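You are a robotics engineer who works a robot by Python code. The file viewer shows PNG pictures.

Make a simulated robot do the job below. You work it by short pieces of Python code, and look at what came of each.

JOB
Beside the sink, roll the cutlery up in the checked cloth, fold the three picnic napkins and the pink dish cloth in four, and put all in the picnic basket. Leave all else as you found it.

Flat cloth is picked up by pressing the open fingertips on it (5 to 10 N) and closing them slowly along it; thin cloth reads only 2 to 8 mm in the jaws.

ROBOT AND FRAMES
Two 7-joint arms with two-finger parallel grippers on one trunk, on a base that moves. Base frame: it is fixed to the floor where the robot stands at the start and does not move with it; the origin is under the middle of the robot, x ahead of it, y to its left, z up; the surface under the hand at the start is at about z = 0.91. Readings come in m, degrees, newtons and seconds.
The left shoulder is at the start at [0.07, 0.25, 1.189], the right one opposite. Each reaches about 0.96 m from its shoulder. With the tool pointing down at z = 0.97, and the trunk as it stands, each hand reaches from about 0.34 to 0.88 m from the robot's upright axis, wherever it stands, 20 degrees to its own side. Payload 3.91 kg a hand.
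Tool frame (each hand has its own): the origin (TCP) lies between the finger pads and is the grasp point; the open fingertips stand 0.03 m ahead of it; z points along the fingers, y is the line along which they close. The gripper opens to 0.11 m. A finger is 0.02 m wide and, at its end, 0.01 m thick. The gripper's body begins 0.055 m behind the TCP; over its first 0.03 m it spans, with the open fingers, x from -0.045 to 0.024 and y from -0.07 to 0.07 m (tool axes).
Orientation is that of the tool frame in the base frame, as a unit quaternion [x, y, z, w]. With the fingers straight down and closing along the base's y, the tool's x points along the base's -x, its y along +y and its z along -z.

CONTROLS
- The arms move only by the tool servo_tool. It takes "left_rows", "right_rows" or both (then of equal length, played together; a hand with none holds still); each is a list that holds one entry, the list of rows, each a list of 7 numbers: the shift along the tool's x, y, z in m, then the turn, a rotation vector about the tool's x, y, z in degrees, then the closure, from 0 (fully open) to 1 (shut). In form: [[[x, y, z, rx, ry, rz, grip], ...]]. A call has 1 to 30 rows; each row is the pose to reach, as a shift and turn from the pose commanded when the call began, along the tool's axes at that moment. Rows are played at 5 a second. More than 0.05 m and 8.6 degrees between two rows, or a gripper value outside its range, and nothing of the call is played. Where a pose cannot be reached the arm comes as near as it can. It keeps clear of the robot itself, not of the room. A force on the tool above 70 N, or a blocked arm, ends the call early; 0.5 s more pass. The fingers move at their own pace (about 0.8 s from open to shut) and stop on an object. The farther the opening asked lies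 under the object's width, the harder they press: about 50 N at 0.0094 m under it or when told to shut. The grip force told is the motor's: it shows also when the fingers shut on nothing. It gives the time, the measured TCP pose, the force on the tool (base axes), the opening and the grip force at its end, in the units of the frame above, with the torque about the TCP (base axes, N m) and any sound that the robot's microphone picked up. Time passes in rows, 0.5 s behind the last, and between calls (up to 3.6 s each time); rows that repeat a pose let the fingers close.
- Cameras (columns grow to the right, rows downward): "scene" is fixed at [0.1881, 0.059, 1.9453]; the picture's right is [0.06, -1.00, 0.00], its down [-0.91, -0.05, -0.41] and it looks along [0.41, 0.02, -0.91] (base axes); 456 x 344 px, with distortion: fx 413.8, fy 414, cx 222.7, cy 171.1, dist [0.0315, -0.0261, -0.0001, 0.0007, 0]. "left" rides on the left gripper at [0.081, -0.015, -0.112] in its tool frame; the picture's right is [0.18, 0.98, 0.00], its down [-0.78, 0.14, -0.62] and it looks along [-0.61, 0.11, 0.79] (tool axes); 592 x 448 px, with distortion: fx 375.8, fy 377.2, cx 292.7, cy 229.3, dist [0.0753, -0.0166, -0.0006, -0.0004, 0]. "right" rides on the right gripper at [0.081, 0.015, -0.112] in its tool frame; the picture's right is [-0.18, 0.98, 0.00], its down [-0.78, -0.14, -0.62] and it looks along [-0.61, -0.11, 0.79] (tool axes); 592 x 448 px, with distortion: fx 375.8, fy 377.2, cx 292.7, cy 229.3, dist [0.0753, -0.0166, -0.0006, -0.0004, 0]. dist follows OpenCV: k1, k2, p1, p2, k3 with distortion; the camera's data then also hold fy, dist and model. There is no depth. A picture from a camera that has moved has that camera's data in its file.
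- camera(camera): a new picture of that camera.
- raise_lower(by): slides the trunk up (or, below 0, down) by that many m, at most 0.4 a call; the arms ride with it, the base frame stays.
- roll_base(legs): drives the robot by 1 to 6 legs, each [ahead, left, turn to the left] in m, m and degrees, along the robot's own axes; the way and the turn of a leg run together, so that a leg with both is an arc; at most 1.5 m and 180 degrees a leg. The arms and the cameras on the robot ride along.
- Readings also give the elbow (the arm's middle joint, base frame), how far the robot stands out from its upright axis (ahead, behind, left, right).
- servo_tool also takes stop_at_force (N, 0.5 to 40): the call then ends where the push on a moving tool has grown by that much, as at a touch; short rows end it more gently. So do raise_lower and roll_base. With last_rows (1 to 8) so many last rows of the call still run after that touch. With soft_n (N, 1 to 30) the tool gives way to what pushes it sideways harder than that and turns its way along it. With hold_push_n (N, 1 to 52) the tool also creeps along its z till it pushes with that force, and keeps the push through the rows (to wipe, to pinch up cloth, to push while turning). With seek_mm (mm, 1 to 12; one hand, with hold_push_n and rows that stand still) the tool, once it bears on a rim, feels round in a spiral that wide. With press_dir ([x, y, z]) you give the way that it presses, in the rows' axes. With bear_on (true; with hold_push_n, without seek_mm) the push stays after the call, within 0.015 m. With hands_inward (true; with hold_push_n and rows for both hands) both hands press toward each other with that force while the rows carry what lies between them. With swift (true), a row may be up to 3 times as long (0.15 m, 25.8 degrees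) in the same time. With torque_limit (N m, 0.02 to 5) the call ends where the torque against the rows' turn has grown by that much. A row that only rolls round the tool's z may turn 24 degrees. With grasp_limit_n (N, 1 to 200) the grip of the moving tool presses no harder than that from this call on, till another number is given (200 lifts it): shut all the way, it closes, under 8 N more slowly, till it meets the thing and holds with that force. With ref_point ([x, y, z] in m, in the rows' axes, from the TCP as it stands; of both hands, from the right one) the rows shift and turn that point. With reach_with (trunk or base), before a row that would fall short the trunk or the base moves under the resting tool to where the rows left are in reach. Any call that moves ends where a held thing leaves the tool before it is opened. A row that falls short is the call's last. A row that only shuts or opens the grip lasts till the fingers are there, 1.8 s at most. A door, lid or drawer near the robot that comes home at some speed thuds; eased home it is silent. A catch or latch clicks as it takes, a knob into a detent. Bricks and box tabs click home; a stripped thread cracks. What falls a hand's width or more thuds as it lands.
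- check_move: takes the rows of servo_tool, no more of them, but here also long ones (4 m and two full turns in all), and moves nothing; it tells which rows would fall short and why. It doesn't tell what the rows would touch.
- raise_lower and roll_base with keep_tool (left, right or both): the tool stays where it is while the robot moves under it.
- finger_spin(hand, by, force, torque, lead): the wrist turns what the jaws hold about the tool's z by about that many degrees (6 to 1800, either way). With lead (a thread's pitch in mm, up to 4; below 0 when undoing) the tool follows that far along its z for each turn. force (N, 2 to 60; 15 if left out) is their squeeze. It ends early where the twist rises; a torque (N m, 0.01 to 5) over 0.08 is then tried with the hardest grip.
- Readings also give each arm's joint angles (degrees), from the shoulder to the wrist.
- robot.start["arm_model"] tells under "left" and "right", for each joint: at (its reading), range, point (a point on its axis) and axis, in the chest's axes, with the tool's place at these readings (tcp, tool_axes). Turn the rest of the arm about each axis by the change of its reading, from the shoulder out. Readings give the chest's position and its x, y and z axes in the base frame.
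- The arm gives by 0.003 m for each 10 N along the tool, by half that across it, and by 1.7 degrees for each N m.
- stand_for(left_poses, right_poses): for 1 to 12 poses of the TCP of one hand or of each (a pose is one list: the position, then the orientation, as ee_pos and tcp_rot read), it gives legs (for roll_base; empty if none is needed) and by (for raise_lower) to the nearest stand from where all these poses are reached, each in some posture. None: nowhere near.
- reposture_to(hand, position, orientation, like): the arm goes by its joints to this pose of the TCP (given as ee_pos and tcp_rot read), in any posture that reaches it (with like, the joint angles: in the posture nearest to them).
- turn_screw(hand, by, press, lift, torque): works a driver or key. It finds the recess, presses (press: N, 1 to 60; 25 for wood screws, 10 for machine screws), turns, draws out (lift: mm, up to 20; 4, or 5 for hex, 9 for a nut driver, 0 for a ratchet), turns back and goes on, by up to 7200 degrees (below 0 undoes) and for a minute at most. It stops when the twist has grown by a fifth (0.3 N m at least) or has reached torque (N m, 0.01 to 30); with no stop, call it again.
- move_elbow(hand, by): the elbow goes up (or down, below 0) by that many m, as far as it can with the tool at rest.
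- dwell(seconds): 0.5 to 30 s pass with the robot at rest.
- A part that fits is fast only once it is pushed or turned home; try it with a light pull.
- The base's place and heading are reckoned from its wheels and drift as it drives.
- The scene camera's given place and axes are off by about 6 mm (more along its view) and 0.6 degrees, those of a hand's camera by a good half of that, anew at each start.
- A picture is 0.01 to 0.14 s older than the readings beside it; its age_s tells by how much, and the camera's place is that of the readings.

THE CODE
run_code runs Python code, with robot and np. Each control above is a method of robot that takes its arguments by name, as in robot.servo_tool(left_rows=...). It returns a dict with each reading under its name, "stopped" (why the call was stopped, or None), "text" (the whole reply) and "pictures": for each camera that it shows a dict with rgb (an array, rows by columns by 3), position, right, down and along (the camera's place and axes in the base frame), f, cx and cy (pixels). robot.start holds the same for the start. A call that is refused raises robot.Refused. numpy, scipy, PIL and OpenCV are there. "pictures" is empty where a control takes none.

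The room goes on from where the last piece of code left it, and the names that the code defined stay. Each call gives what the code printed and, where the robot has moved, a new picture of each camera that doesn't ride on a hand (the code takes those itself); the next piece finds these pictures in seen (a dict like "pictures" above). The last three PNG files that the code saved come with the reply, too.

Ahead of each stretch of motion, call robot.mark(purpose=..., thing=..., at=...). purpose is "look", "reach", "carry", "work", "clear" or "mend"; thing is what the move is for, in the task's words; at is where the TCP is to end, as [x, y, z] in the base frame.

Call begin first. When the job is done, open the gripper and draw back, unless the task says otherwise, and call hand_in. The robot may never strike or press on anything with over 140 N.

Request:
begin()

```text
The code runs in /workdir/runs/start0.
t: 0.0
left_ee_pos: [0.3884, 0.3712, 1.1407]
left_tcp_rot: [0.003, 1.0, 0.0, 0.0]
left_ft_force: [0.0, 0.0, 0.0]
left_torque: [0.0, 0.0, 0.0]
left_grip_width: 0.11
left_grip_force: 0.1
left_joint angles: [143.8, 77.8, -122.0, 129.6, 111.1, -99.5, 50.2]
left_elbow: [0.1379, 0.637, 1.2648]
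right_ee_pos: [0.5852, 0.0686, 1.1265]
right_tcp_rot: [0.002, 1.0, -0.001, -0.003]
right_ft_force: [0.0, 0.0, 0.0]
right_torque: [0.0, 0.0, 0.0]
right_grip_width: 0.11
right_grip_force: 0.0
right_joint angles: [100.9, 7.2, -85.3, 80.1, -80.3, 97.7, -105.8]
right_elbow: [0.462, -0.28, 1.2658]
trunk travel left (down, up): [-0.624, 0.316]
robot x, y, heading: [-0.0045, -0.0004, -0.1]
stands out: [0.63, 0.29, 0.72, 0.35]
chest position: [0.0041, 0.0021, 1.1891]
chest axes: [[1.0, 0.0, -0.0035], [0.0, 1.0, -0.0017], [0.0035, 0.0017, 1.0]]
at 0 s; pictures: scene
```

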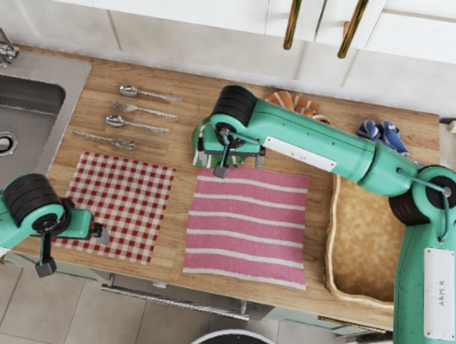

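```python
import numpy as np, cv2
from PIL import Image
print(robot.start.keys())
print(robot.start['arm_model'])
def save(p,name,s=1):
    im=Image.fromarray(np.asarray(p['rgb']).astype(np.uint8))
    if s!=1: im=im.resize((int(im.width*s),int(im.height*s)),Image.LANCZOS)
    im.save(name)
P={}
for c in ['scene','left','right']:
    r=robot.camera(camera=c)
    P[c]=r['pictures'][c]
    print(c,{k:v for k,v in P[c].items() if k!='rgb'})
save(P['scene'],'s.png',3); save(P['left'],'l.png',2); save(P['right'],'r.png',2)
```

```text
dict_keys(['stopped', 'text', 't', 'left_ee_pos', 'left_tcp_rot', 'left_ft_force', 'left_torque', 'left_grip_width', 'left_grip_force', 'left_joint angles', 'left_elbow', 'right_ee_pos', 'right_tcp_rot', 'right_ft_force', 'right_torque', 'right_grip_width', 'right_grip_force', 'right_joint angles', 'right_elbow', 'trunk travel left (down, up)', 'robot x, y, heading', 'stands out', 'chest position', 'chest axes', 'pictures', 'arm_model'])
{'left': {'at': [143.81, 77.83, -122.01, 129.63, 111.08, -99.47, 50.21], 'range': [[-66.0, 170.0], [-23.0, 147.0], [-147.0, 147.0], [2.0, 144.0], [-164.0, 164.0], [-115.0, 115.0], [-172.0, 172.0]], 'point': [[0.0659, 0.1723, 0.0009], [0.0659, 0.2479, 0.001], [0.0807, 0.3652, 0.0217], [0.1337, 0.6352, 0.0771], [0.2215, 0.5578, 0.104], [0.3791, 0.3663, 0.1459], [0.3795, 0.3664, 0.0909]], 'axis': [[0.0, -1.0, -0.0017], [-0.8091, -0.001, 0.5877], [-0.1238, -0.9772, -0.1722], [0.3815, 0.1133, -0.9174], [-0.6265, 0.7615, -0.1665], [-0.7714, -0.6363, -0.0074], [-0.007, -0.0032, 1.0]], 'slides': [False, False, False, False, False, False, False], 'tcp': [0.3805, 0.3669, -0.0441], 'tool_axes': [[-1.0, 0.0047, -0.0069], [0.0047, 1.0, 0.0032], [0.007, 0.0032, -1.0]]}, 'right': {'at': [100.85, 7.18, -85.34, 80.12, -80.3, 97.74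, -105.8], 'range': [[-66.0, 170.0], [-23.0, 147.0], [-147.0, 147.0], [2.0, 144.0], [-164.0, 164.0], [-115.0, 115.0], [-172.0, 172.0]], 'point': [[0.0659, -0.1765, 0.0003], [0.0659, -0.2521, 0.0001], [0.1827, -0.2671, 0.0229], [0.4575, -0.2824, 0.0782], [0.5086, -0.1755, 0.0977], [0.577, 0.0642, 0.132], [0.5772, 0.0642, 0.077]], 'axis': [[0.0, -1.0, -0.0017], [0.1917, 0.0017, -0.9815], [0.9738, -0.1253, 0.1899], [-0.201, -0.0823, 0.9761], [0.2721, 0.9526, 0.1364], [-0.9615, 0.275, -0.0021], [0.0025, 0.001, -1.0]], 'slides': [False, False, False, False, False, False, False], 'tcp': [0.5775, 0.0644, -0.058], 'tool_axes': [[-1.0, 0.0028, -0.0025], [0.0028, 1.0, 0.0011], [0.0025, 0.001, -1.0]]}}
scene {'position': array([0.1881, 0.059 , 1.9453]), 'right': array([ 0.0596, -0.9982,  0.    ]), 'down': array([-0.9117, -0.0544, -0.4072]), 'along': array([ 0.4065,  0.0243, -0.9133]), 'f': 413.8, 'cx': 222.7, 'cy': 171.1, 'fy': 414.0, 'dist': array([ 0.0315, -0.0261, -0.0001,  0.0007,  0.    ]), 'model': 'radial', 'age_s': 0.049}
left {'position': array([0.3078, 0.357 , 1.2531]), 'right': array([-1.733e-01,  9.849e-01, -2.000e-04]), 'down': array([0.7765, 0.1367, 0.615 ]), 'along': array([ 0.6058,  0.1064, -0.7885]), 'f': 375.8, 'cx': 292.7, 'cy': 229.3, 'fy': 377.2, 'dist': array([ 0.0753, -0.0166, -0.0006, -0.0004,  0.    ]), 'model': 'radial', 'age_s': 0.035}
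right {'position': array([0.505 , 0.0838, 1.2389]), 'right': array([ 0.1813,  0.9834, -0.0032]), 'down': array([ 0.7782, -0.1415,  0.6118]), 'along': array([ 0.6012, -0.1134, -0.791 ]), 'f': 375.8, 'cx': 292.7, 'cy': 229.3, 'fy': 377.2, 'dist': array([ 0.0753, -0.0166, -0.0006, -0.0004,  0.    ]), 'model': 'radial', 'age_s': 0.031}
at 0 s; pictures: s.png, l.png, r.png
```

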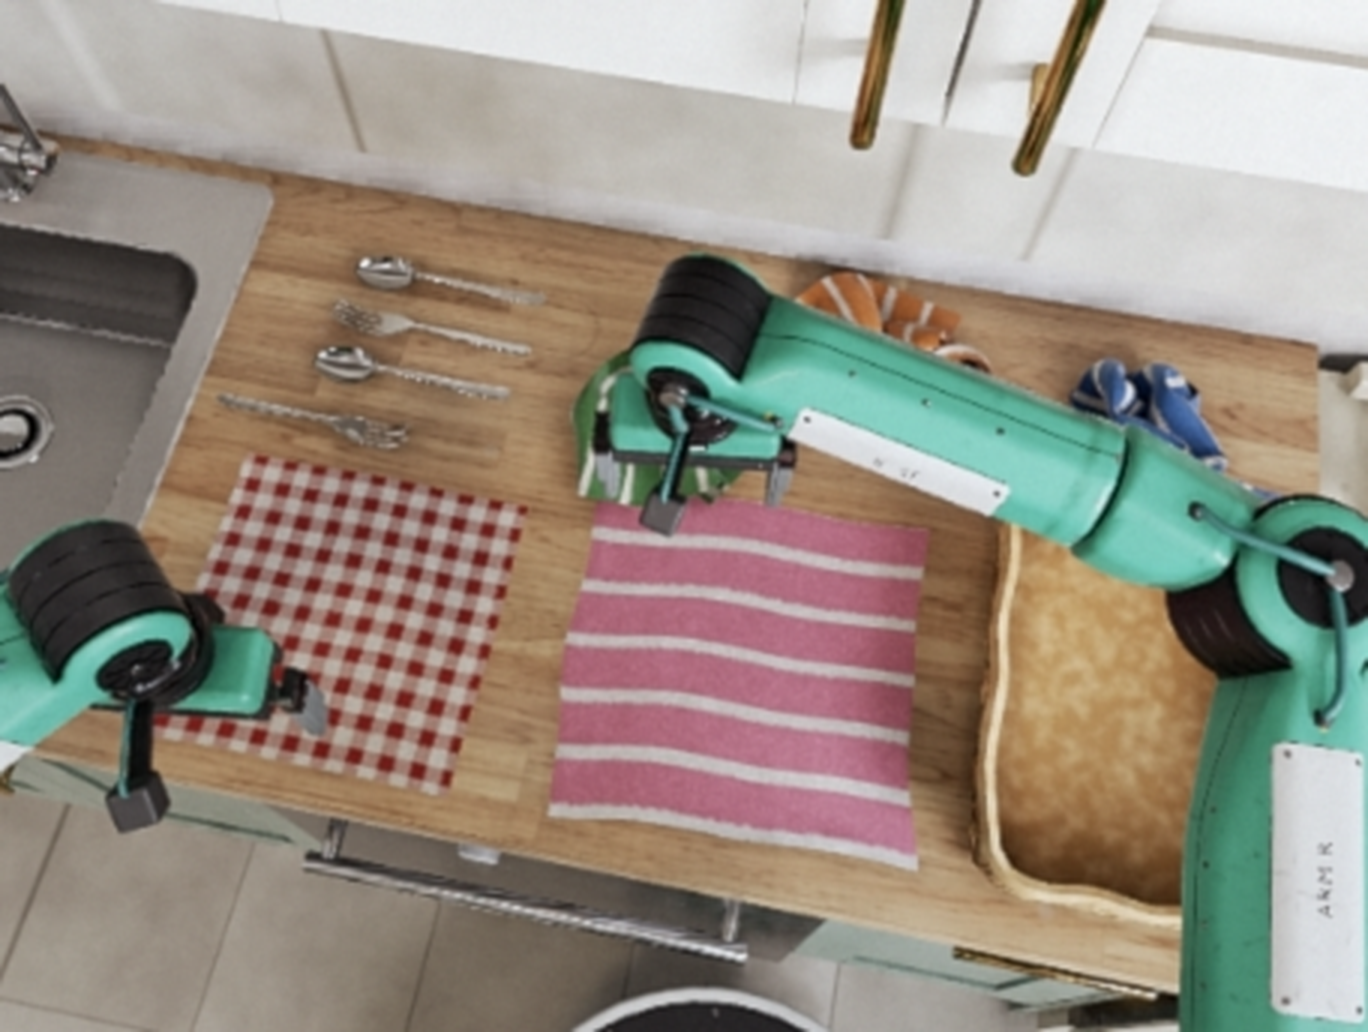

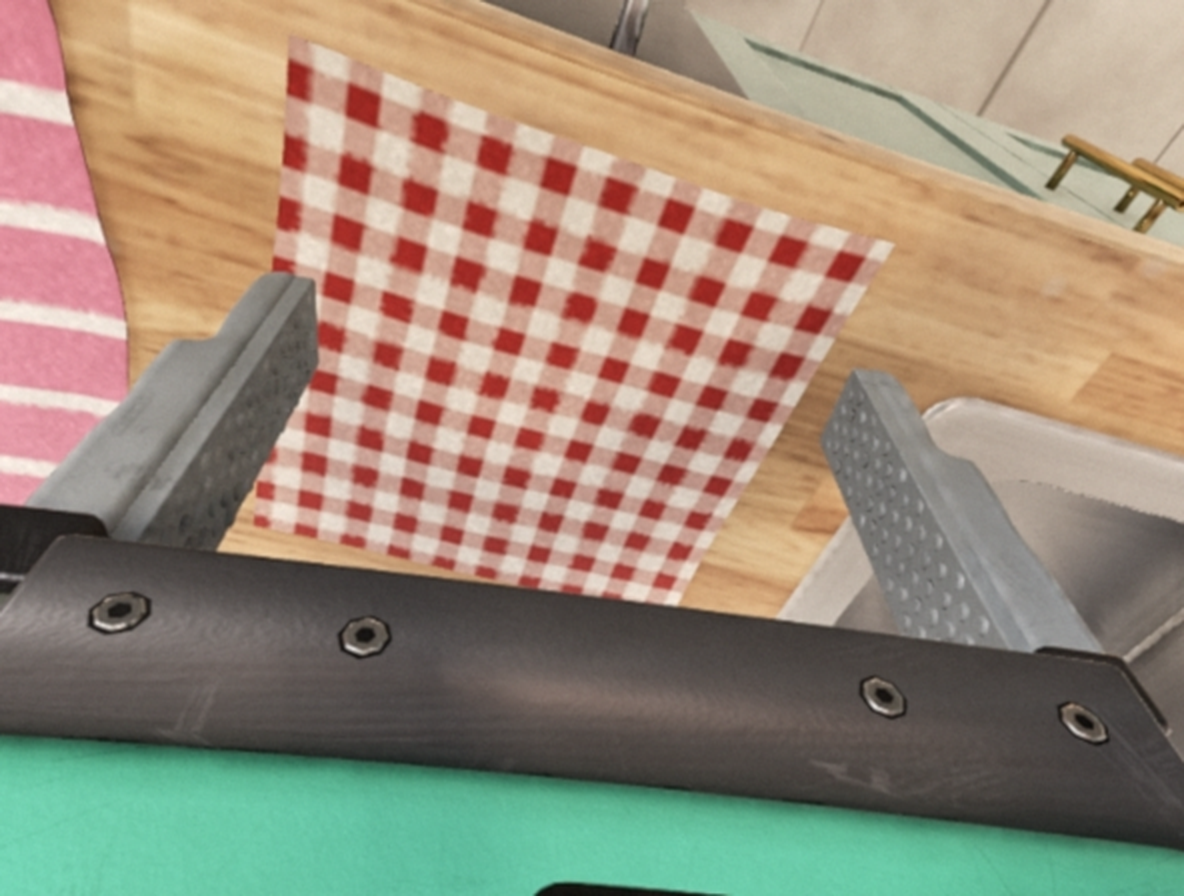

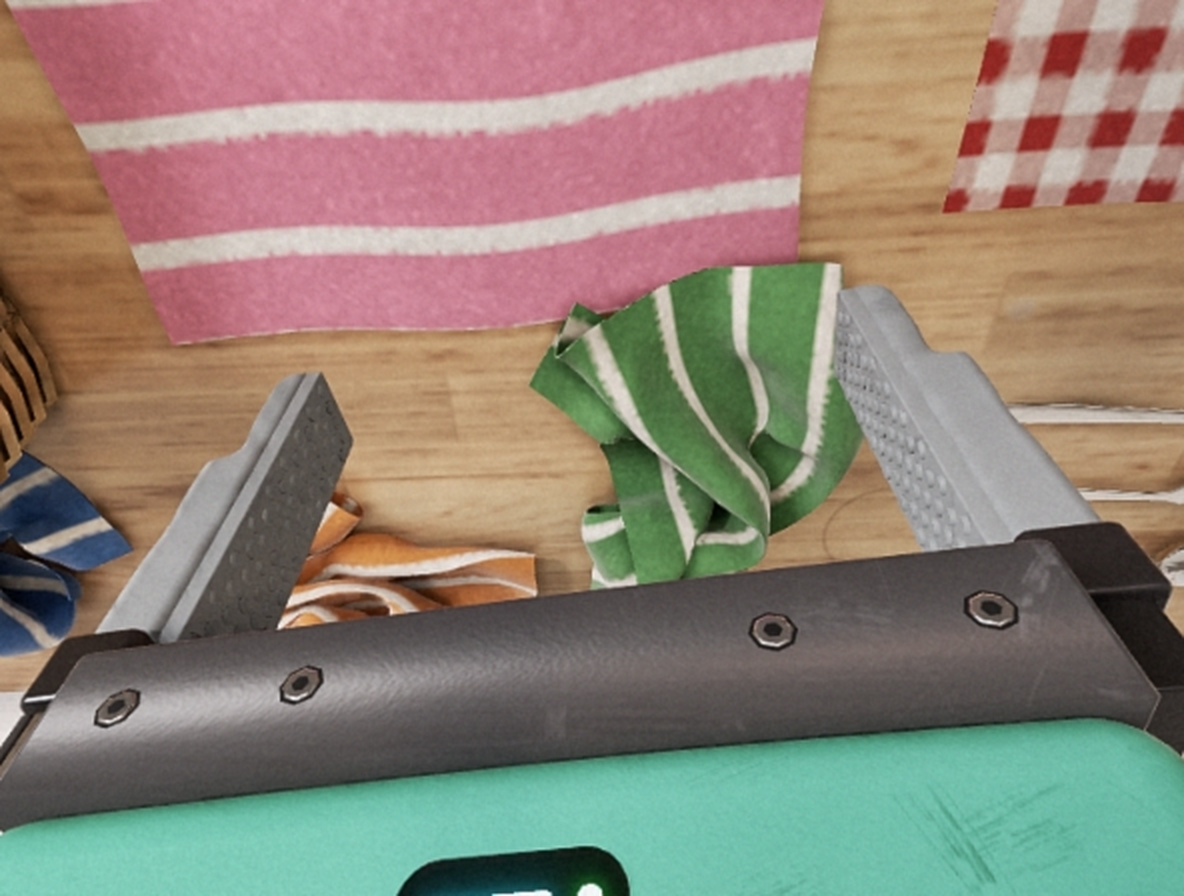

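```python
from scipy.spatial.transform import Rotation as R, Slerp
from PIL import ImageDraw
def Kd(p):
    return np.array([[p['f'],0,p['cx']],[0,p.get('fy',p['f']),p['cy']],[0,0,1.]]), np.array(p.get('dist',np.zeros(5)),float)
def ray(p,u,v):
    K,d=Kd(p)
    x,y=cv2.undistortPoints(np.array([[[u,v]]],float),K,d)[0,0]
    w=x*np.array(p['right'])+y*np.array(p['down'])+np.array(p['along'])
    return np.array(p['position']),w/np.linalg.norm(w)
def hit(p,u,v,z=0.91):
    o,w=ray(p,u,v); return o+w*(z-o[2])/w[2]
def proj(p,X):
    X=np.atleast_2d(np.array(X,float))-np.array(p['position'])
    c=np.stack([X@np.array(p['right']),X@np.array(p['down']),X@np.array(p['along'])],1)
    K,d=Kd(p)
    zz=np.where(c[:,2]>1e-3,c[:,2],np.nan)
    x=c[:,0]/zz;y=c[:,1]/zz;r2=x*x+y*y
    r2=np.where(r2<1.5,r2,np.nan)
    k=1+d[0]*r2+d[1]*r2*r2
    xd=x*k+2*d[2]*x*y+d[3]*(r2+2*x*x); yd=y*k+d[2]*(r2+2*y*y)+2*d[3]*x*y
    return np.stack([K[0,0]*xd+K[0,2],K[1,1]*yd+K[1,2]],1)
def tri(rays):
    A=np.zeros((3,3));b=np.zeros(3)
    for o,w in rays:
        M=np.eye(3)-np.outer(w,w);A+=M;b+=M@o
    X=np.linalg.solve(A,b)
    return X,[float(np.linalg.norm(np.cross(X-o,w))) for o,w in rays]
def ortho(p,name,xr=(0.25,1.0),yr=(-0.6,0.7),z=0.91,res=0.001,grid=0.05,marks=None,glines=True):
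    xs=np.arange(xr[1],xr[0],-res); ys=np.arange(yr[1],yr[0],-res)
    YY,XX=np.meshgrid(ys,xs)
    uv=proj(p,np.stack([XX.ravel(),YY.ravel(),np.full(XX.size,z)],1))
    uv=np.nan_to_num(uv,nan=-100).astype(np.float32)
    im=cv2.remap(np.asarray(p['rgb']).astype(np.uint8),uv[:,0].reshape(XX.shape),uv[:,1].reshape(XX.shape),cv2.INTER_CUBIC)
    I=Image.fromarray(im);D=ImageDraw.Draw(I,'RGBA')
    for x in np.arange(np.ceil(xr[0]/grid)*grid,xr[1],grid):
        v=(xr[1]-x)/res
        if glines: D.line([(0,v),(I.width,v)],fill=(0,255,255,70))
        D.text((2,v-5),'%.2f'%x,fill=(0,0,0,255),stroke_width=1,stroke_fill=(255,255,255))
    for y in np.arange(np.ceil(yr[0]/grid)*grid,yr[1],grid):
        u=(yr[1]-y)/res
        if glines: D.line([(u,0),(u,I.height)],fill=(0,255,255,70))
        D.text((u-12,2),'%.2f'%y,fill=(0,0,0,255),stroke_width=1,stroke_fill=(255,255,255))
    for m in (marks or []):
        u=(yr[1]-m[1])/res;v=(xr[1]-m[0])/res
        D.ellipse([u-3,v-3,u+3,v+3],outline=(0,0,255,255),width=2)
    if name: I.save(name)
    return I
P0=dict(P)
ortho(P['scene'],'o.png')
ortho(P['left'],'ol.png',xr=(0.25,0.75),yr=(0.1,0.65),res=0.0006)
ortho(P['right'],'or.png',xr=(0.5,1.0),yr=(-0.4,0.4),res=0.0007)
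print(tri([ray(P['scene'],445/3,793/3),ray(P['left'],290/2,37/2)]))
print(tri([ray(P['scene'],527/3,508/3),ray(P['left'],253/2,526/2),ray(P['right'],943/2,212/2)]))
print(tri([ray(P['scene'],927/3,529/3),ray(P['right'],172/2,344/2)]))
```

```text
(array([0.38310167, 0.25444498, 0.91775005]), [0.00023641778201437304, 0.0002364177820143676])
(array([0.64733899, 0.2138146 , 0.91631061]), [0.0035042965422448264, 0.003425107227018593, 0.002697771913690472])
(array([ 0.64933542, -0.1490302 ,  0.90858447]), [0.0012557530915405927, 0.001255753091540675])
at 0 s; pictures: o.png, ol.png, or.png
```

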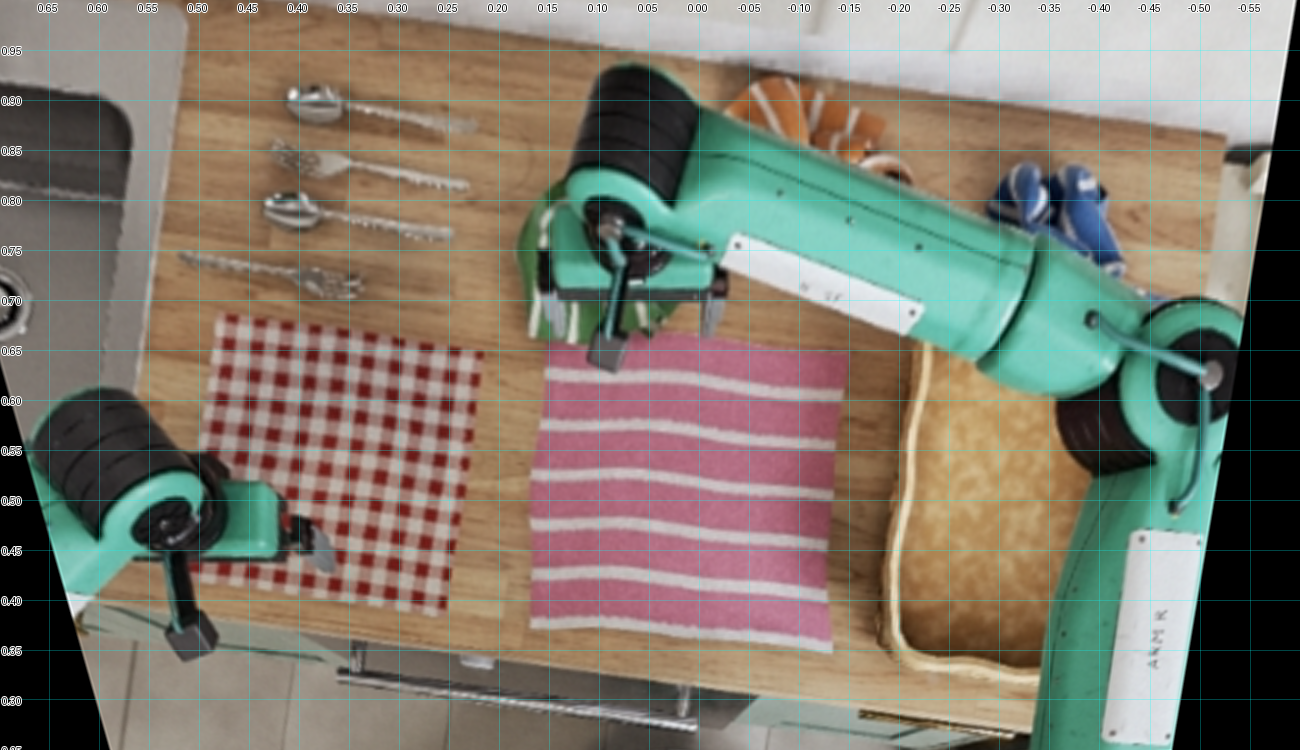

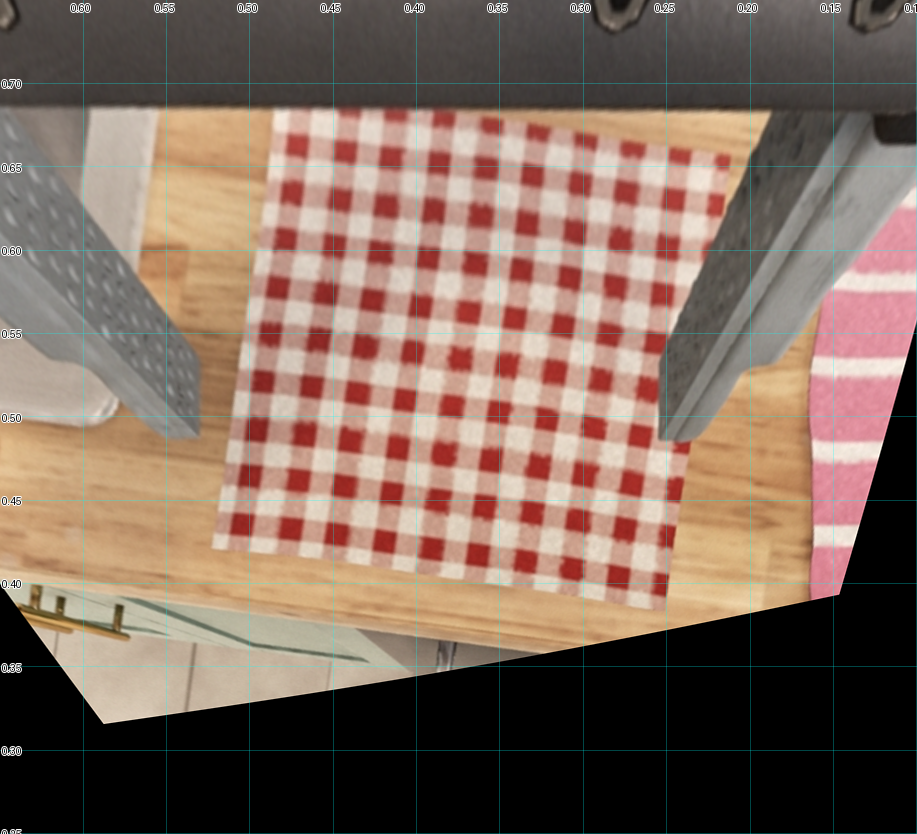

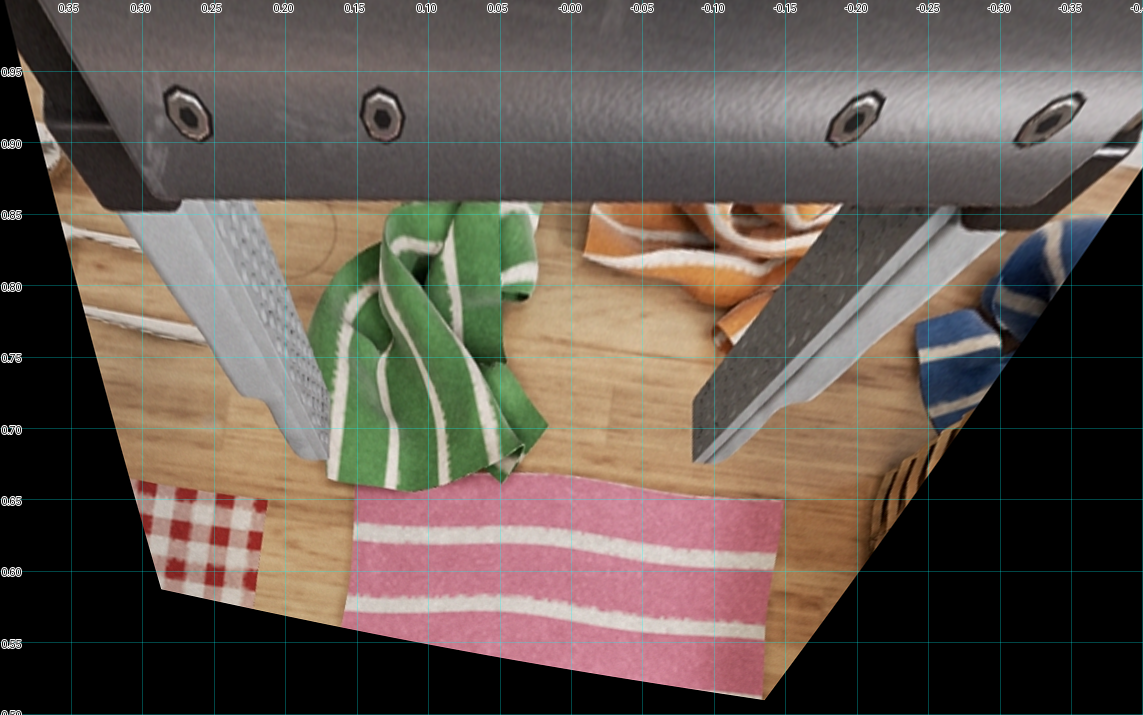

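```python
from scipy.interpolate import CubicSpline, PchipInterpolator
ZT=0.91
TH=np.radians(-7.7); U=np.array([np.cos(TH),np.sin(TH),0]); V=np.array([-np.sin(TH),np.cos(TH),0]); Z=np.array([0,0,1.])
R0=R.from_quat([0,1,0,0])
def ori(yaw,tilt=0,toward=None):
    """fingers down, yawed; then fingers leaned by tilt deg so that they point toward the horizontal direction 'toward'"""
    r=R.from_euler('z',yaw,degrees=True)*R0
    if tilt:
        t=np.array(toward,float);t=np.array([t[0],t[1],0]);t/=np.linalg.norm(t)
        r=R.from_rotvec(np.cross(-Z,t)*np.radians(tilt))*r
    return r
ST={}; CMD={}; GR={'left':0.,'right':0.}
def upd(r,meas=('left','right')):
    ST.update({k:v for k,v in r.items() if k!='pictures'})
    for h in meas:
        CMD[h]=(np.array(r[h+'_ee_pos'],float),R.from_quat(r[h+'_tcp_rot']))
upd(robot.start)
def g_of(w): return float(np.clip(1-w/0.11,0,1))
def torows(h,poses):
    p0,r0=CMD[h]
    return [[*map(float,r0.inv().apply(p-p0)),*map(float,np.degrees((r0.inv()*r).as_rotvec())),float(np.clip(g,0,1))] for p,r,g in poses]
def path(h,wps,ns,start=None):
    """wps: (pos,rot,grip); ns rows per leg; smooth (pchip) in position, slerp in orientation"""
    s=start or (CMD[h][0],CMD[h][1],GR[h])
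    w=[s]+list(wps); t=np.concatenate([[0],np.cumsum(ns)])
    pp=np.array([np.array(a[0],float) for a in w]); tt=np.arange(1,t[-1]+1)
    pos=PchipInterpolator(t,pp)(tt) if len(w)>2 else np.array([pp[0]+(pp[1]-pp[0])*k/t[-1] for k in tt])
    rot=Slerp(t,R.concatenate([a[1] for a in w]))(tt)
    g=np.interp(tt,t,[a[2] for a in w])
    return [(pos[i],rot[i],g[i]) for i in range(len(tt))]
def steps(h,poses):
    q=[(CMD[h][0],CMD[h][1],0)]+poses
    return max(np.linalg.norm(b[0]-a[0]) for a,b in zip(q,q[1:])),max(np.degrees((a[1].inv()*b[1]).magnitude()) for a,b in zip(q,q[1:]))
def chk(left=None,right=None):
    kw={}
    if left: kw['left_rows']=[torows('left',left)]
    if right: kw['right_rows']=[torows('right',right)]
    for h,p in (('left',left),('right',right)):
        if p: print(h,len(p),'rows, max step %.3f m %.1f deg'%steps(h,p))
    r=robot.check_move(**kw); print(r['text']); return r
def brief(r,hs=('left','right')):
    print('t',r['t'],'stopped',r['stopped'], {k:v for k,v in r.items() if 'sound' in k or 'short' in k or 'heard' in k})
    for h in hs:
        print(' ',h,np.round(r[h+'_ee_pos'],4),'F',r[h+'_ft_force'],'w',r[h+'_grip_width'],'gf',r[h+'_grip_force'],'q',r[h+'_joint angles'])
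KNOWN=set(robot.start.keys())
def go(left=None,right=None,quiet=False,**kw):
    hs=[]
    if left and right:
        while len(left)<len(right): left=left+[left[-1]]
        while len(right)<len(left): right=right+[right[-1]]
    for h,p in (('left',left),('right',right)):
        if p: kw[h+'_rows']=[torows(h,p)]; hs.append((h,p))
    r=robot.servo_tool(**kw)
    upd(r,meas=())
    for h,p in hs:
        m=np.array(r[h+'_ee_pos'],float)
        GR[h]=p[-1][2]
        if r['stopped'] or kw.get('hold_push_n') or kw.get('soft_n') or np.linalg.norm(m-p[-1][0])>0.006:
            CMD[h]=(m,R.from_quat(r[h+'_tcp_rot']))
        else: CMD[h]=(np.array(p[-1][0]),p[-1][1])
    if not quiet:
        brief(r,[h for h,_ in hs])
        ex={k:v for k,v in r.items() if k not in KNOWN}
        if ex: print('  extra',ex)
    return r
def cam(c,n=1):
    ps=[robot.camera(camera=c)['pictures'][c] for _ in range(n)]
    p=dict(ps[-1]); p['rgb']=np.mean([np.asarray(q['rgb'],float) for q in ps],0).round().astype(np.uint8); return p
S=cam('scene',6)
ortho(S,'o.png',xr=(0.62,0.98),yr=(0.15,0.6),z=0.915,res=0.0004,grid=0.02)
for tgt,yaw,tl in [((0.728,0.41,0.941),-97.7,0),((0.78,0.36,0.941),-97.7,0),((0.833,0.345,0.941),-97.7,0),((0.888,0.335,0.941),-97.7,0),((0.888,0.335,0.941),-97.7,12),((0.888,0.335,0.941),-97.7,20)]:
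    chk(left=[(np.array(tgt),ori(yaw,tl,U),0.6)])
```

```text
left 1 rows, max step 0.396 m 97.4 deg
every row is in reach
left 1 rows, max step 0.440 m 97.4 deg
every row is in reach
left 1 rows, max step 0.488 m 97.4 deg
every row is in reach
left 1 rows, max step 0.539 m 97.4 deg
left hand would fall short: row 1 (row 1: the arm is stretched; short by 0.056 m and 10.0 degrees; no clear posture reaches the last pose from here; it does with the base 0.2 m ahead and 0.0 to the left; with reach_with the robot looks for a place from which the rows are in reach)
left 1 rows, max step 0.539 m 97.9 deg
left hand would fall short: row 1 (row 1: the arm is stretched; short by 0.016 m and 3.0 degrees; no clear posture reaches the last pose from here; it does with the base 0.1 m ahead and 0.0 to the left; it does with the tool turned by [18.0, -24.0, 4.0] degrees about the base axes; with reach_with the robot looks for a place from which the rows are in reach)
left 1 rows, max step 0.539 m 98.9 deg
every row is in reach
at 0 s; pictures: scene, o.png
```

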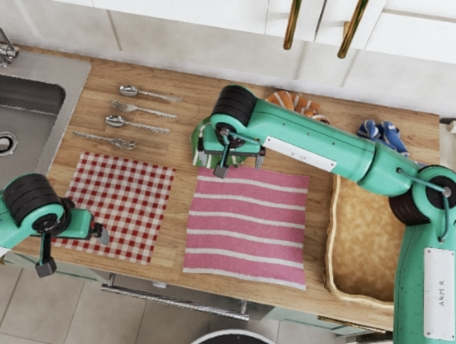

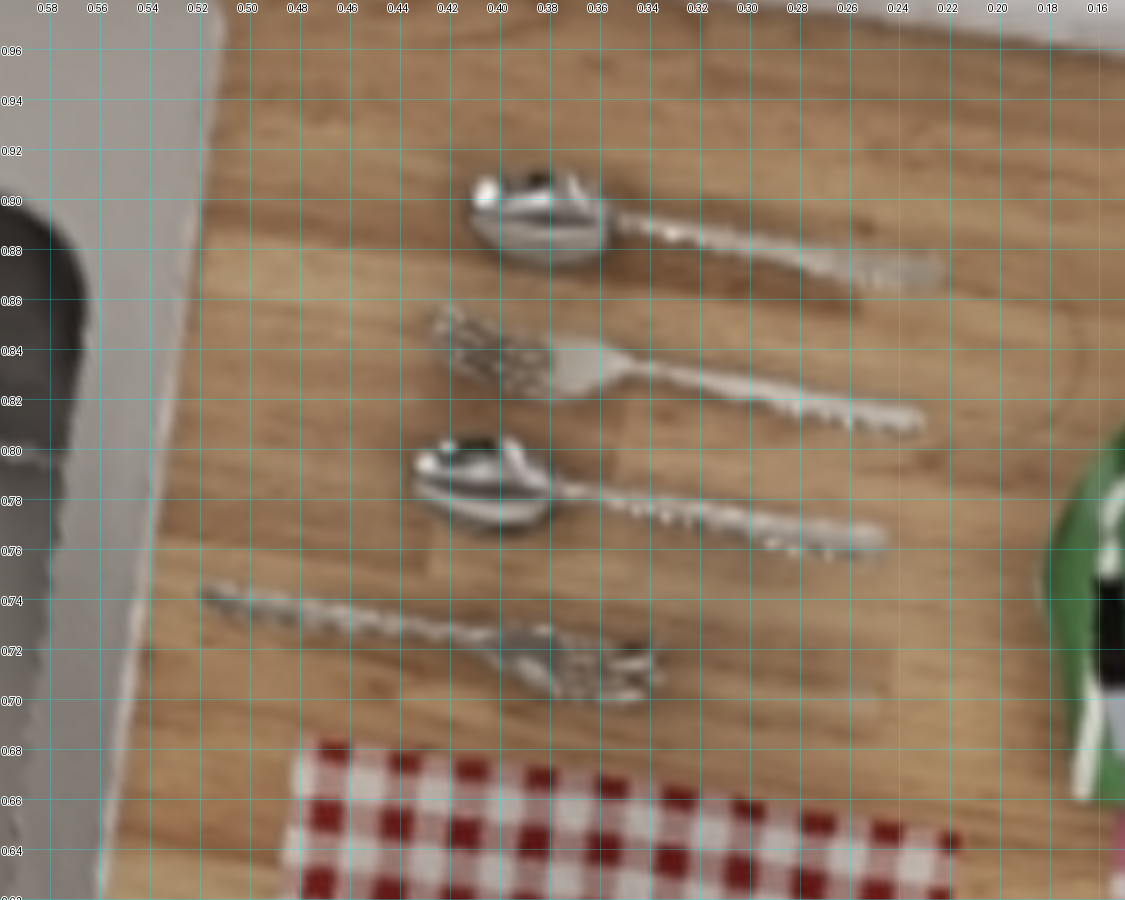

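```python
def C(u,v,z): return u*U+v*V+z*Z
def uv(p): p=np.array(p,float); return np.array([p@U,p@V,p[2]])
Y0=-7.7
def orthoC(p,name,ur=(0.28,0.95),vr=(-0.5,0.7),z=0.91,res=0.001,grid=0.05,marks=None,glines=True):
    q=dict(p)
    for k in ('position','right','down','along'): q[k]=uv(p[k])
    return ortho(q,name,xr=ur,yr=vr,z=z,res=res,grid=grid,marks=marks,glines=glines)
robot.mark(purpose='reach',thing='cutlery',at=list(C(0.665,0.525,1.0)))
r=robot.roll_base(legs=[[0.008,0.15,-7.7]]); upd(r); print(r['text'])
ps=path('left',[(C(0.665,0.525,1.0),ori(Y0-90),g_of(0.04))],[12])
c=chk(left=ps)
```

```text
t: 2.0
left_ee_pos: [0.4535, 0.4623, 1.1407]
left_tcp_rot: [0.071, 0.997, -0.001, -0.001]
left_ft_force: [-0.1, -0.1, -0.2]
left_torque: [0.0, -0.02, 0.02]
left_grip_width: 0.11
left_grip_force: 0.0
left_joint angles: [143.8, 77.8, -122.0, 129.6, 111.2, -99.5, 50.2]
left_elbow: [0.2418, 0.7611, 1.265]
right_ee_pos: [0.6079, 0.1357, 1.1266]
right_tcp_rot: [0.07, 0.998, -0.001, -0.003]
right_ft_force: [0.1, 0.1, 0.3]
right_torque: [-0.02, 0.01, -0.01]
right_grip_width: 0.11
right_grip_force: 0.1
right_joint angles: [100.9, 7.2, -85.4, 80.0, -80.3, 97.8, -105.9]
right_elbow: [0.438, -0.1918, 1.2661]
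trunk travel left (down, up): [-0.624, 0.316]
robot x, y, heading: [0.0196, 0.1479, -8.1]
stands out: [0.64, 0.29, 0.72, 0.35]
chest position: [0.0228, 0.1494, 1.189]
chest axes: [[0.9907, -0.1362, -0.0034], [0.1362, 0.9907, -0.0017], [0.0036, 0.0012, 1.0]]
left 12 rows, max step 0.026 m 7.5 deg
every row is in reach
at 2 s; pictures: scene
```

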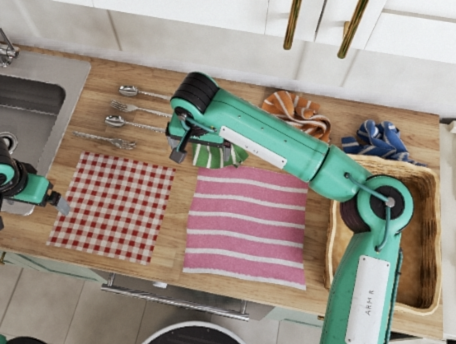

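```python
S1=cam('scene',4)
r=go(left=ps)
L=cam('left',2); save(L,'l.png',1.5)
orthoC(L,'ol.png',ur=(0.55,0.9),vr=(0.3,0.68),z=0.915,res=0.0004,grid=0.02)
orthoC(S1,'o.png')
```

```text
t 4.9 stopped None {}
  left [0.7305 0.4316 0.9995] F [0.3, -0.4, -0.1] w 0.0396 gf 0.0 q [109.6, 48.1, -120.4, 82.7, 105.1, -76.6, -60.4]
  extra {"left joints allow a turn about the tool's z of": [110.0, -240.0]}
at 5 s; pictures: scene, l.png, ol.png, o.png
```

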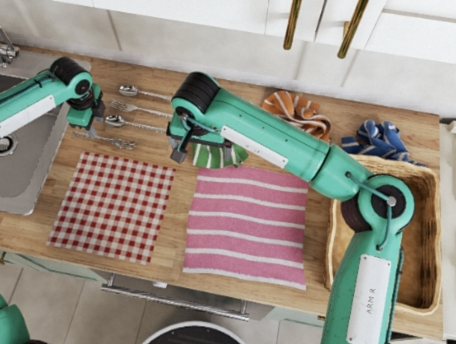

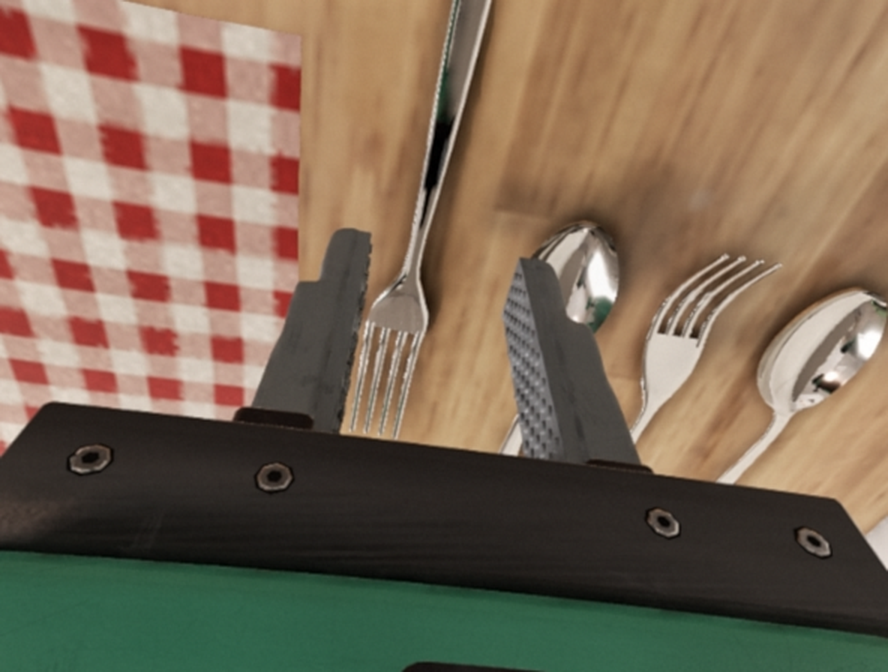

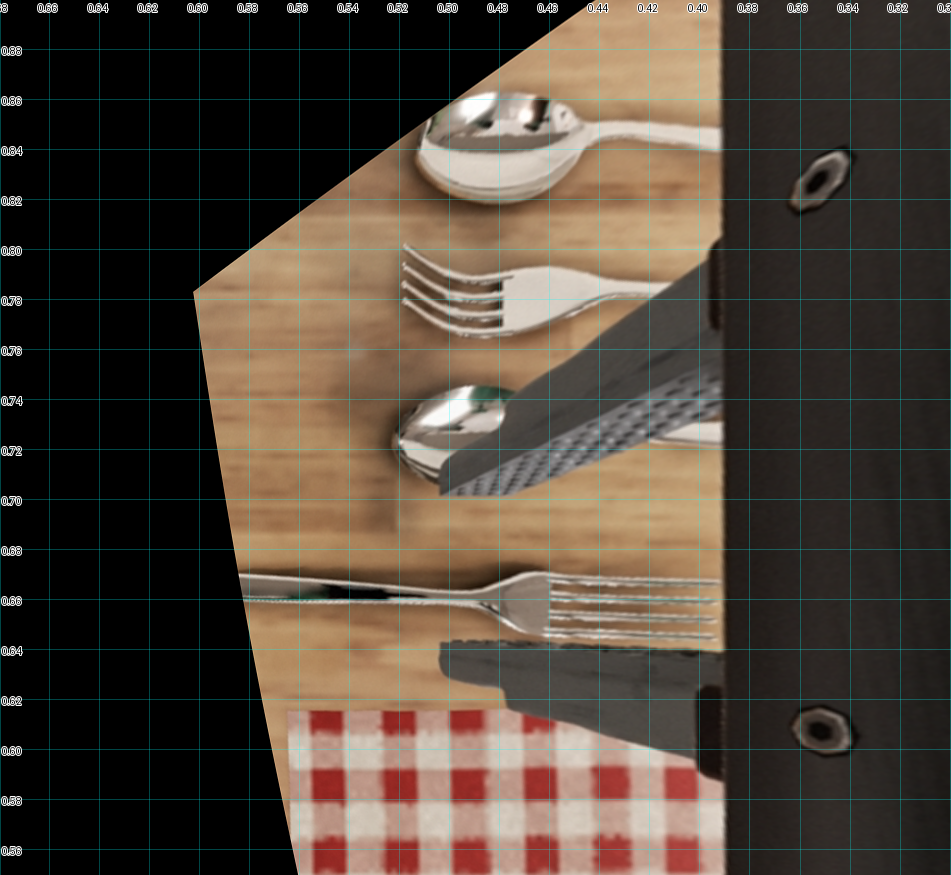

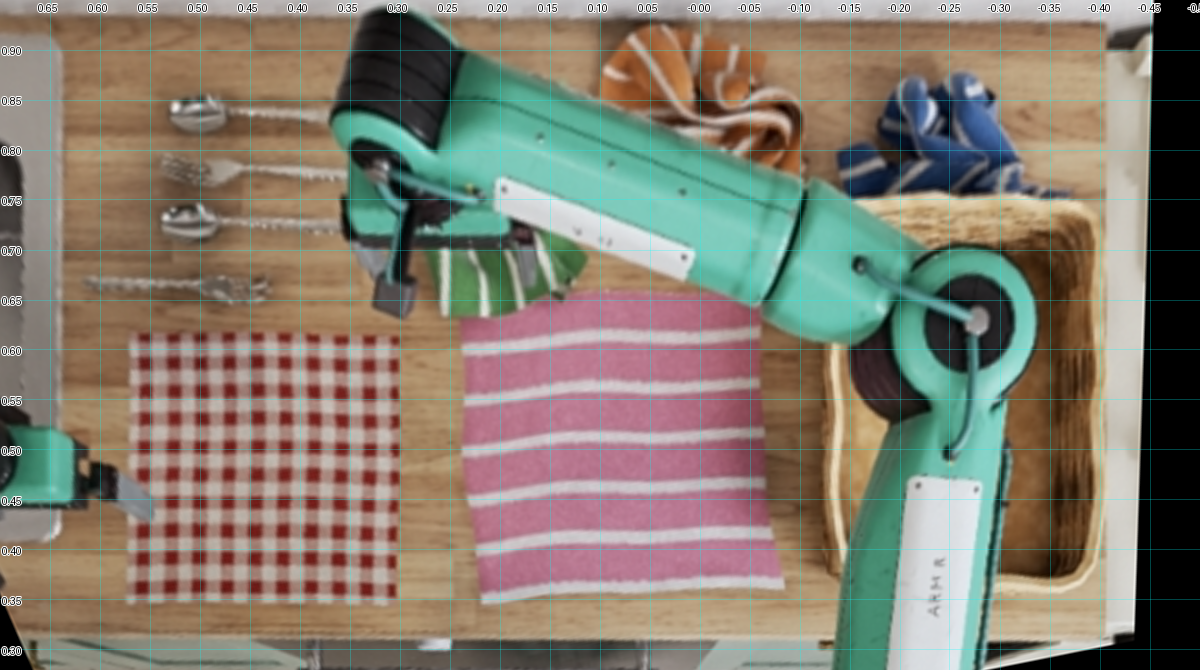

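```python
OL=ori(Y0-90+1.5)
robot.mark(purpose='reach',thing='fork',at=list(C(0.662,0.522,0.941)))
r=go(left=path('left',[(C(0.662,0.522,0.96),OL,g_of(0.035)),(C(0.662,0.522,0.932),OL,g_of(0.035))],[3,5]),stop_at_force=3)
print(r['text'][:600])
L=cam('left',1); save(L,'l.png',1.5)
```

```text
t 8.1 stopped stopped in row 7 (left hand): the force on the tool changed by as much as was asked; the commanded pose now lies on the row's line, as far along as the tool got {}
  left [0.7267 0.429  0.943 ] F [0.0, -0.7, 0.7] w 0.0368 gf 0.1 q [105.0, 47.7, -121.8, 83.0, 103.1, -70.9, -58.5]
  extra {"left joints allow a turn about the tool's z of": [110.0, -230.0], 'stopped in row 7 (left hand)': "the force on the tool changed by as much as was asked; the commanded pose now lies on the row's line, as far along as the tool got"}
t: 8.1
left_ee_pos: [0.7267, 0.429, 0.943]
left_tcp_rot: [0.747, 0.665, -0.001, 0.001]
left_ft_force: [0.0, -0.7, 0.7]
left_torque: [-0.04, -0.01, -0.01]
left_grip_width: 0.0368
left_grip_force: 0.1
left_joint angles: [105.0, 47.7, -121.8, 83.0, 103.1, -70.9, -58.5]
left_elbow: [0.4331, 0.6311, 1.252]
right_ee_pos: [0.6079, 0.1358, 1.1264]
right_tcp_rot: [0.07, 0.998, -0.001, -0.003]
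right_ft_force: [0.0, 0.0, 0.1]
right_torque: [-0.01, 0.01, 0.0]
right_grip_width: 0.11
right_grip_force: 0.1
right_joint angles: [100.9, 7.1, -85.3, 80.1, -80.2, 97.9, -105.7]
right_elbow: [0.438, -0.1919, 1.2661
at 8 s; pictures: scene, l.png
```

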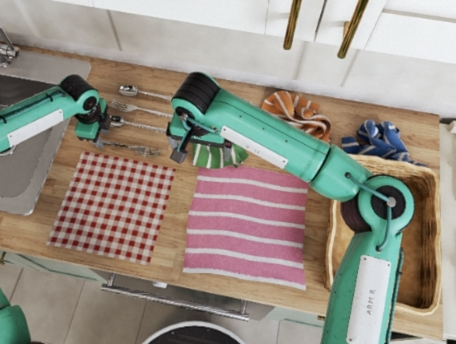

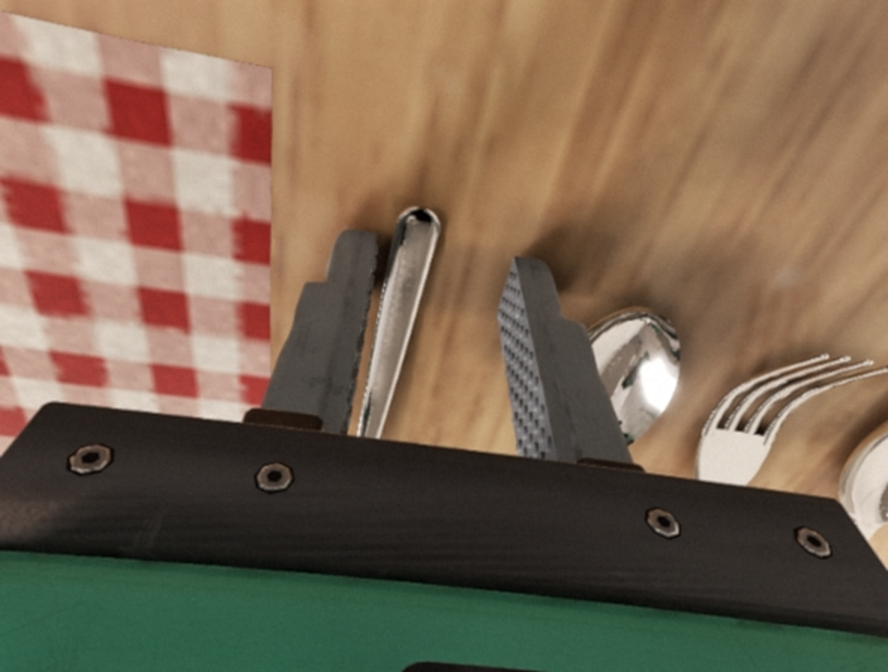

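```python
S2=cam('scene',4); L2=cam('left',2)
ims=[orthoC(s,None,ur=(0.58,0.9),vr=(0.28,0.66),z=0.915,res=0.0008,grid=0.05) for s in (S,S1,seen['scene'],S2)]
W=Image.new('RGB',(ims[0].width*2,ims[0].height*2))
for i,im in enumerate(ims): W.paste(im,((i%2)*im.width,(i//2)*im.height))
W.save('o.png')
orthoC(L2,'ol.png',ur=(0.55,0.9),vr=(0.4,0.68),z=0.915,res=0.0004,grid=0.02)
```

```text
at 8 s; pictures: o.png, ol.png
```

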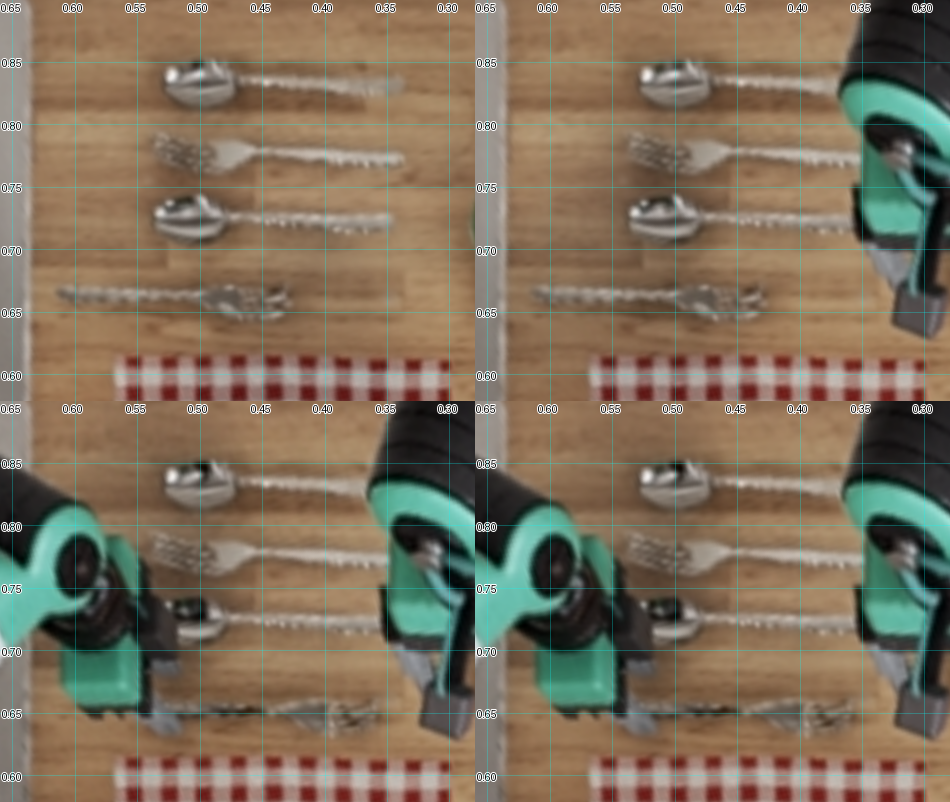

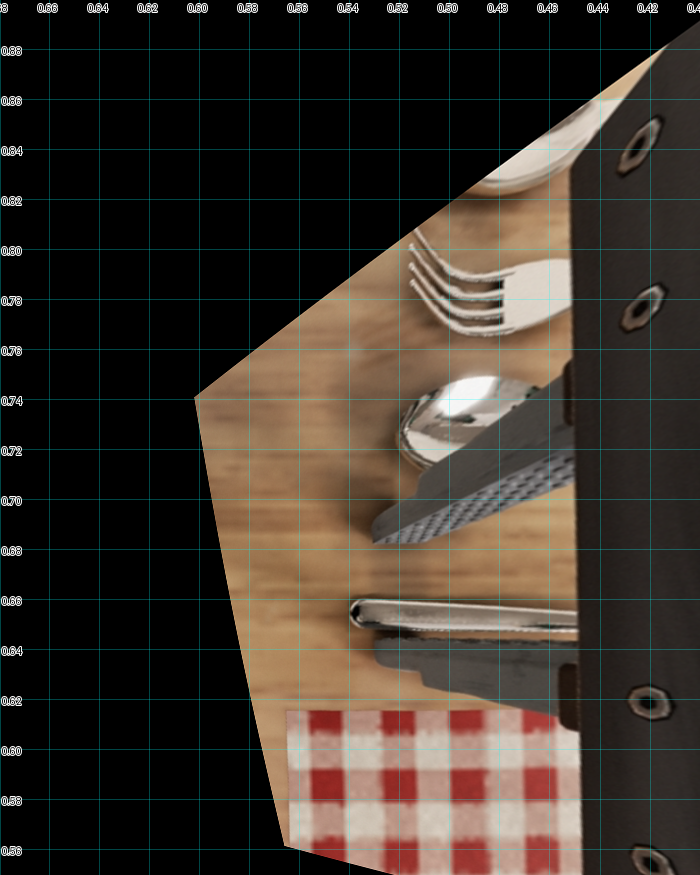

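```python
ZT=0.9125; ZG=ZT+0.031
robot.mark(purpose='reach',thing='fork',at=list(C(0.653,0.452,ZG)))
ps=path('left',[(C(0.655,0.50,ZG+0.005),OL,g_of(0.032)),(C(0.653,0.455,ZG+0.004),OL,g_of(0.03)),(C(0.653,0.452,ZG),OL,g_of(0.028)),(C(0.653,0.452,ZG),OL,1.0)],[1,2,1,3])
r=go(left=ps)
L=cam('left',1); save(L,'l.png',1.5)
orthoC(cam('scene',2),'o.png',ur=(0.33,0.9),vr=(0.25,0.66),z=0.915,res=0.0008)
```

```text
t 10.9 stopped None {}
  left [0.7068 0.36   0.9441] F [0.1, 0.1, -0.4] w 0.0066 gf 39.6 q [105.5, 42.9, -121.5, 88.0, 102.3, -70.0, -47.8]
  extra {'left_mean force': [0.09, -0.06, 0.03], 'right_mean force': [-0.11, -0.24, -0.01], "left joints allow a turn about the tool's z of": [120.0, -220.0]}
at 11 s; pictures: scene, l.png, o.png
```

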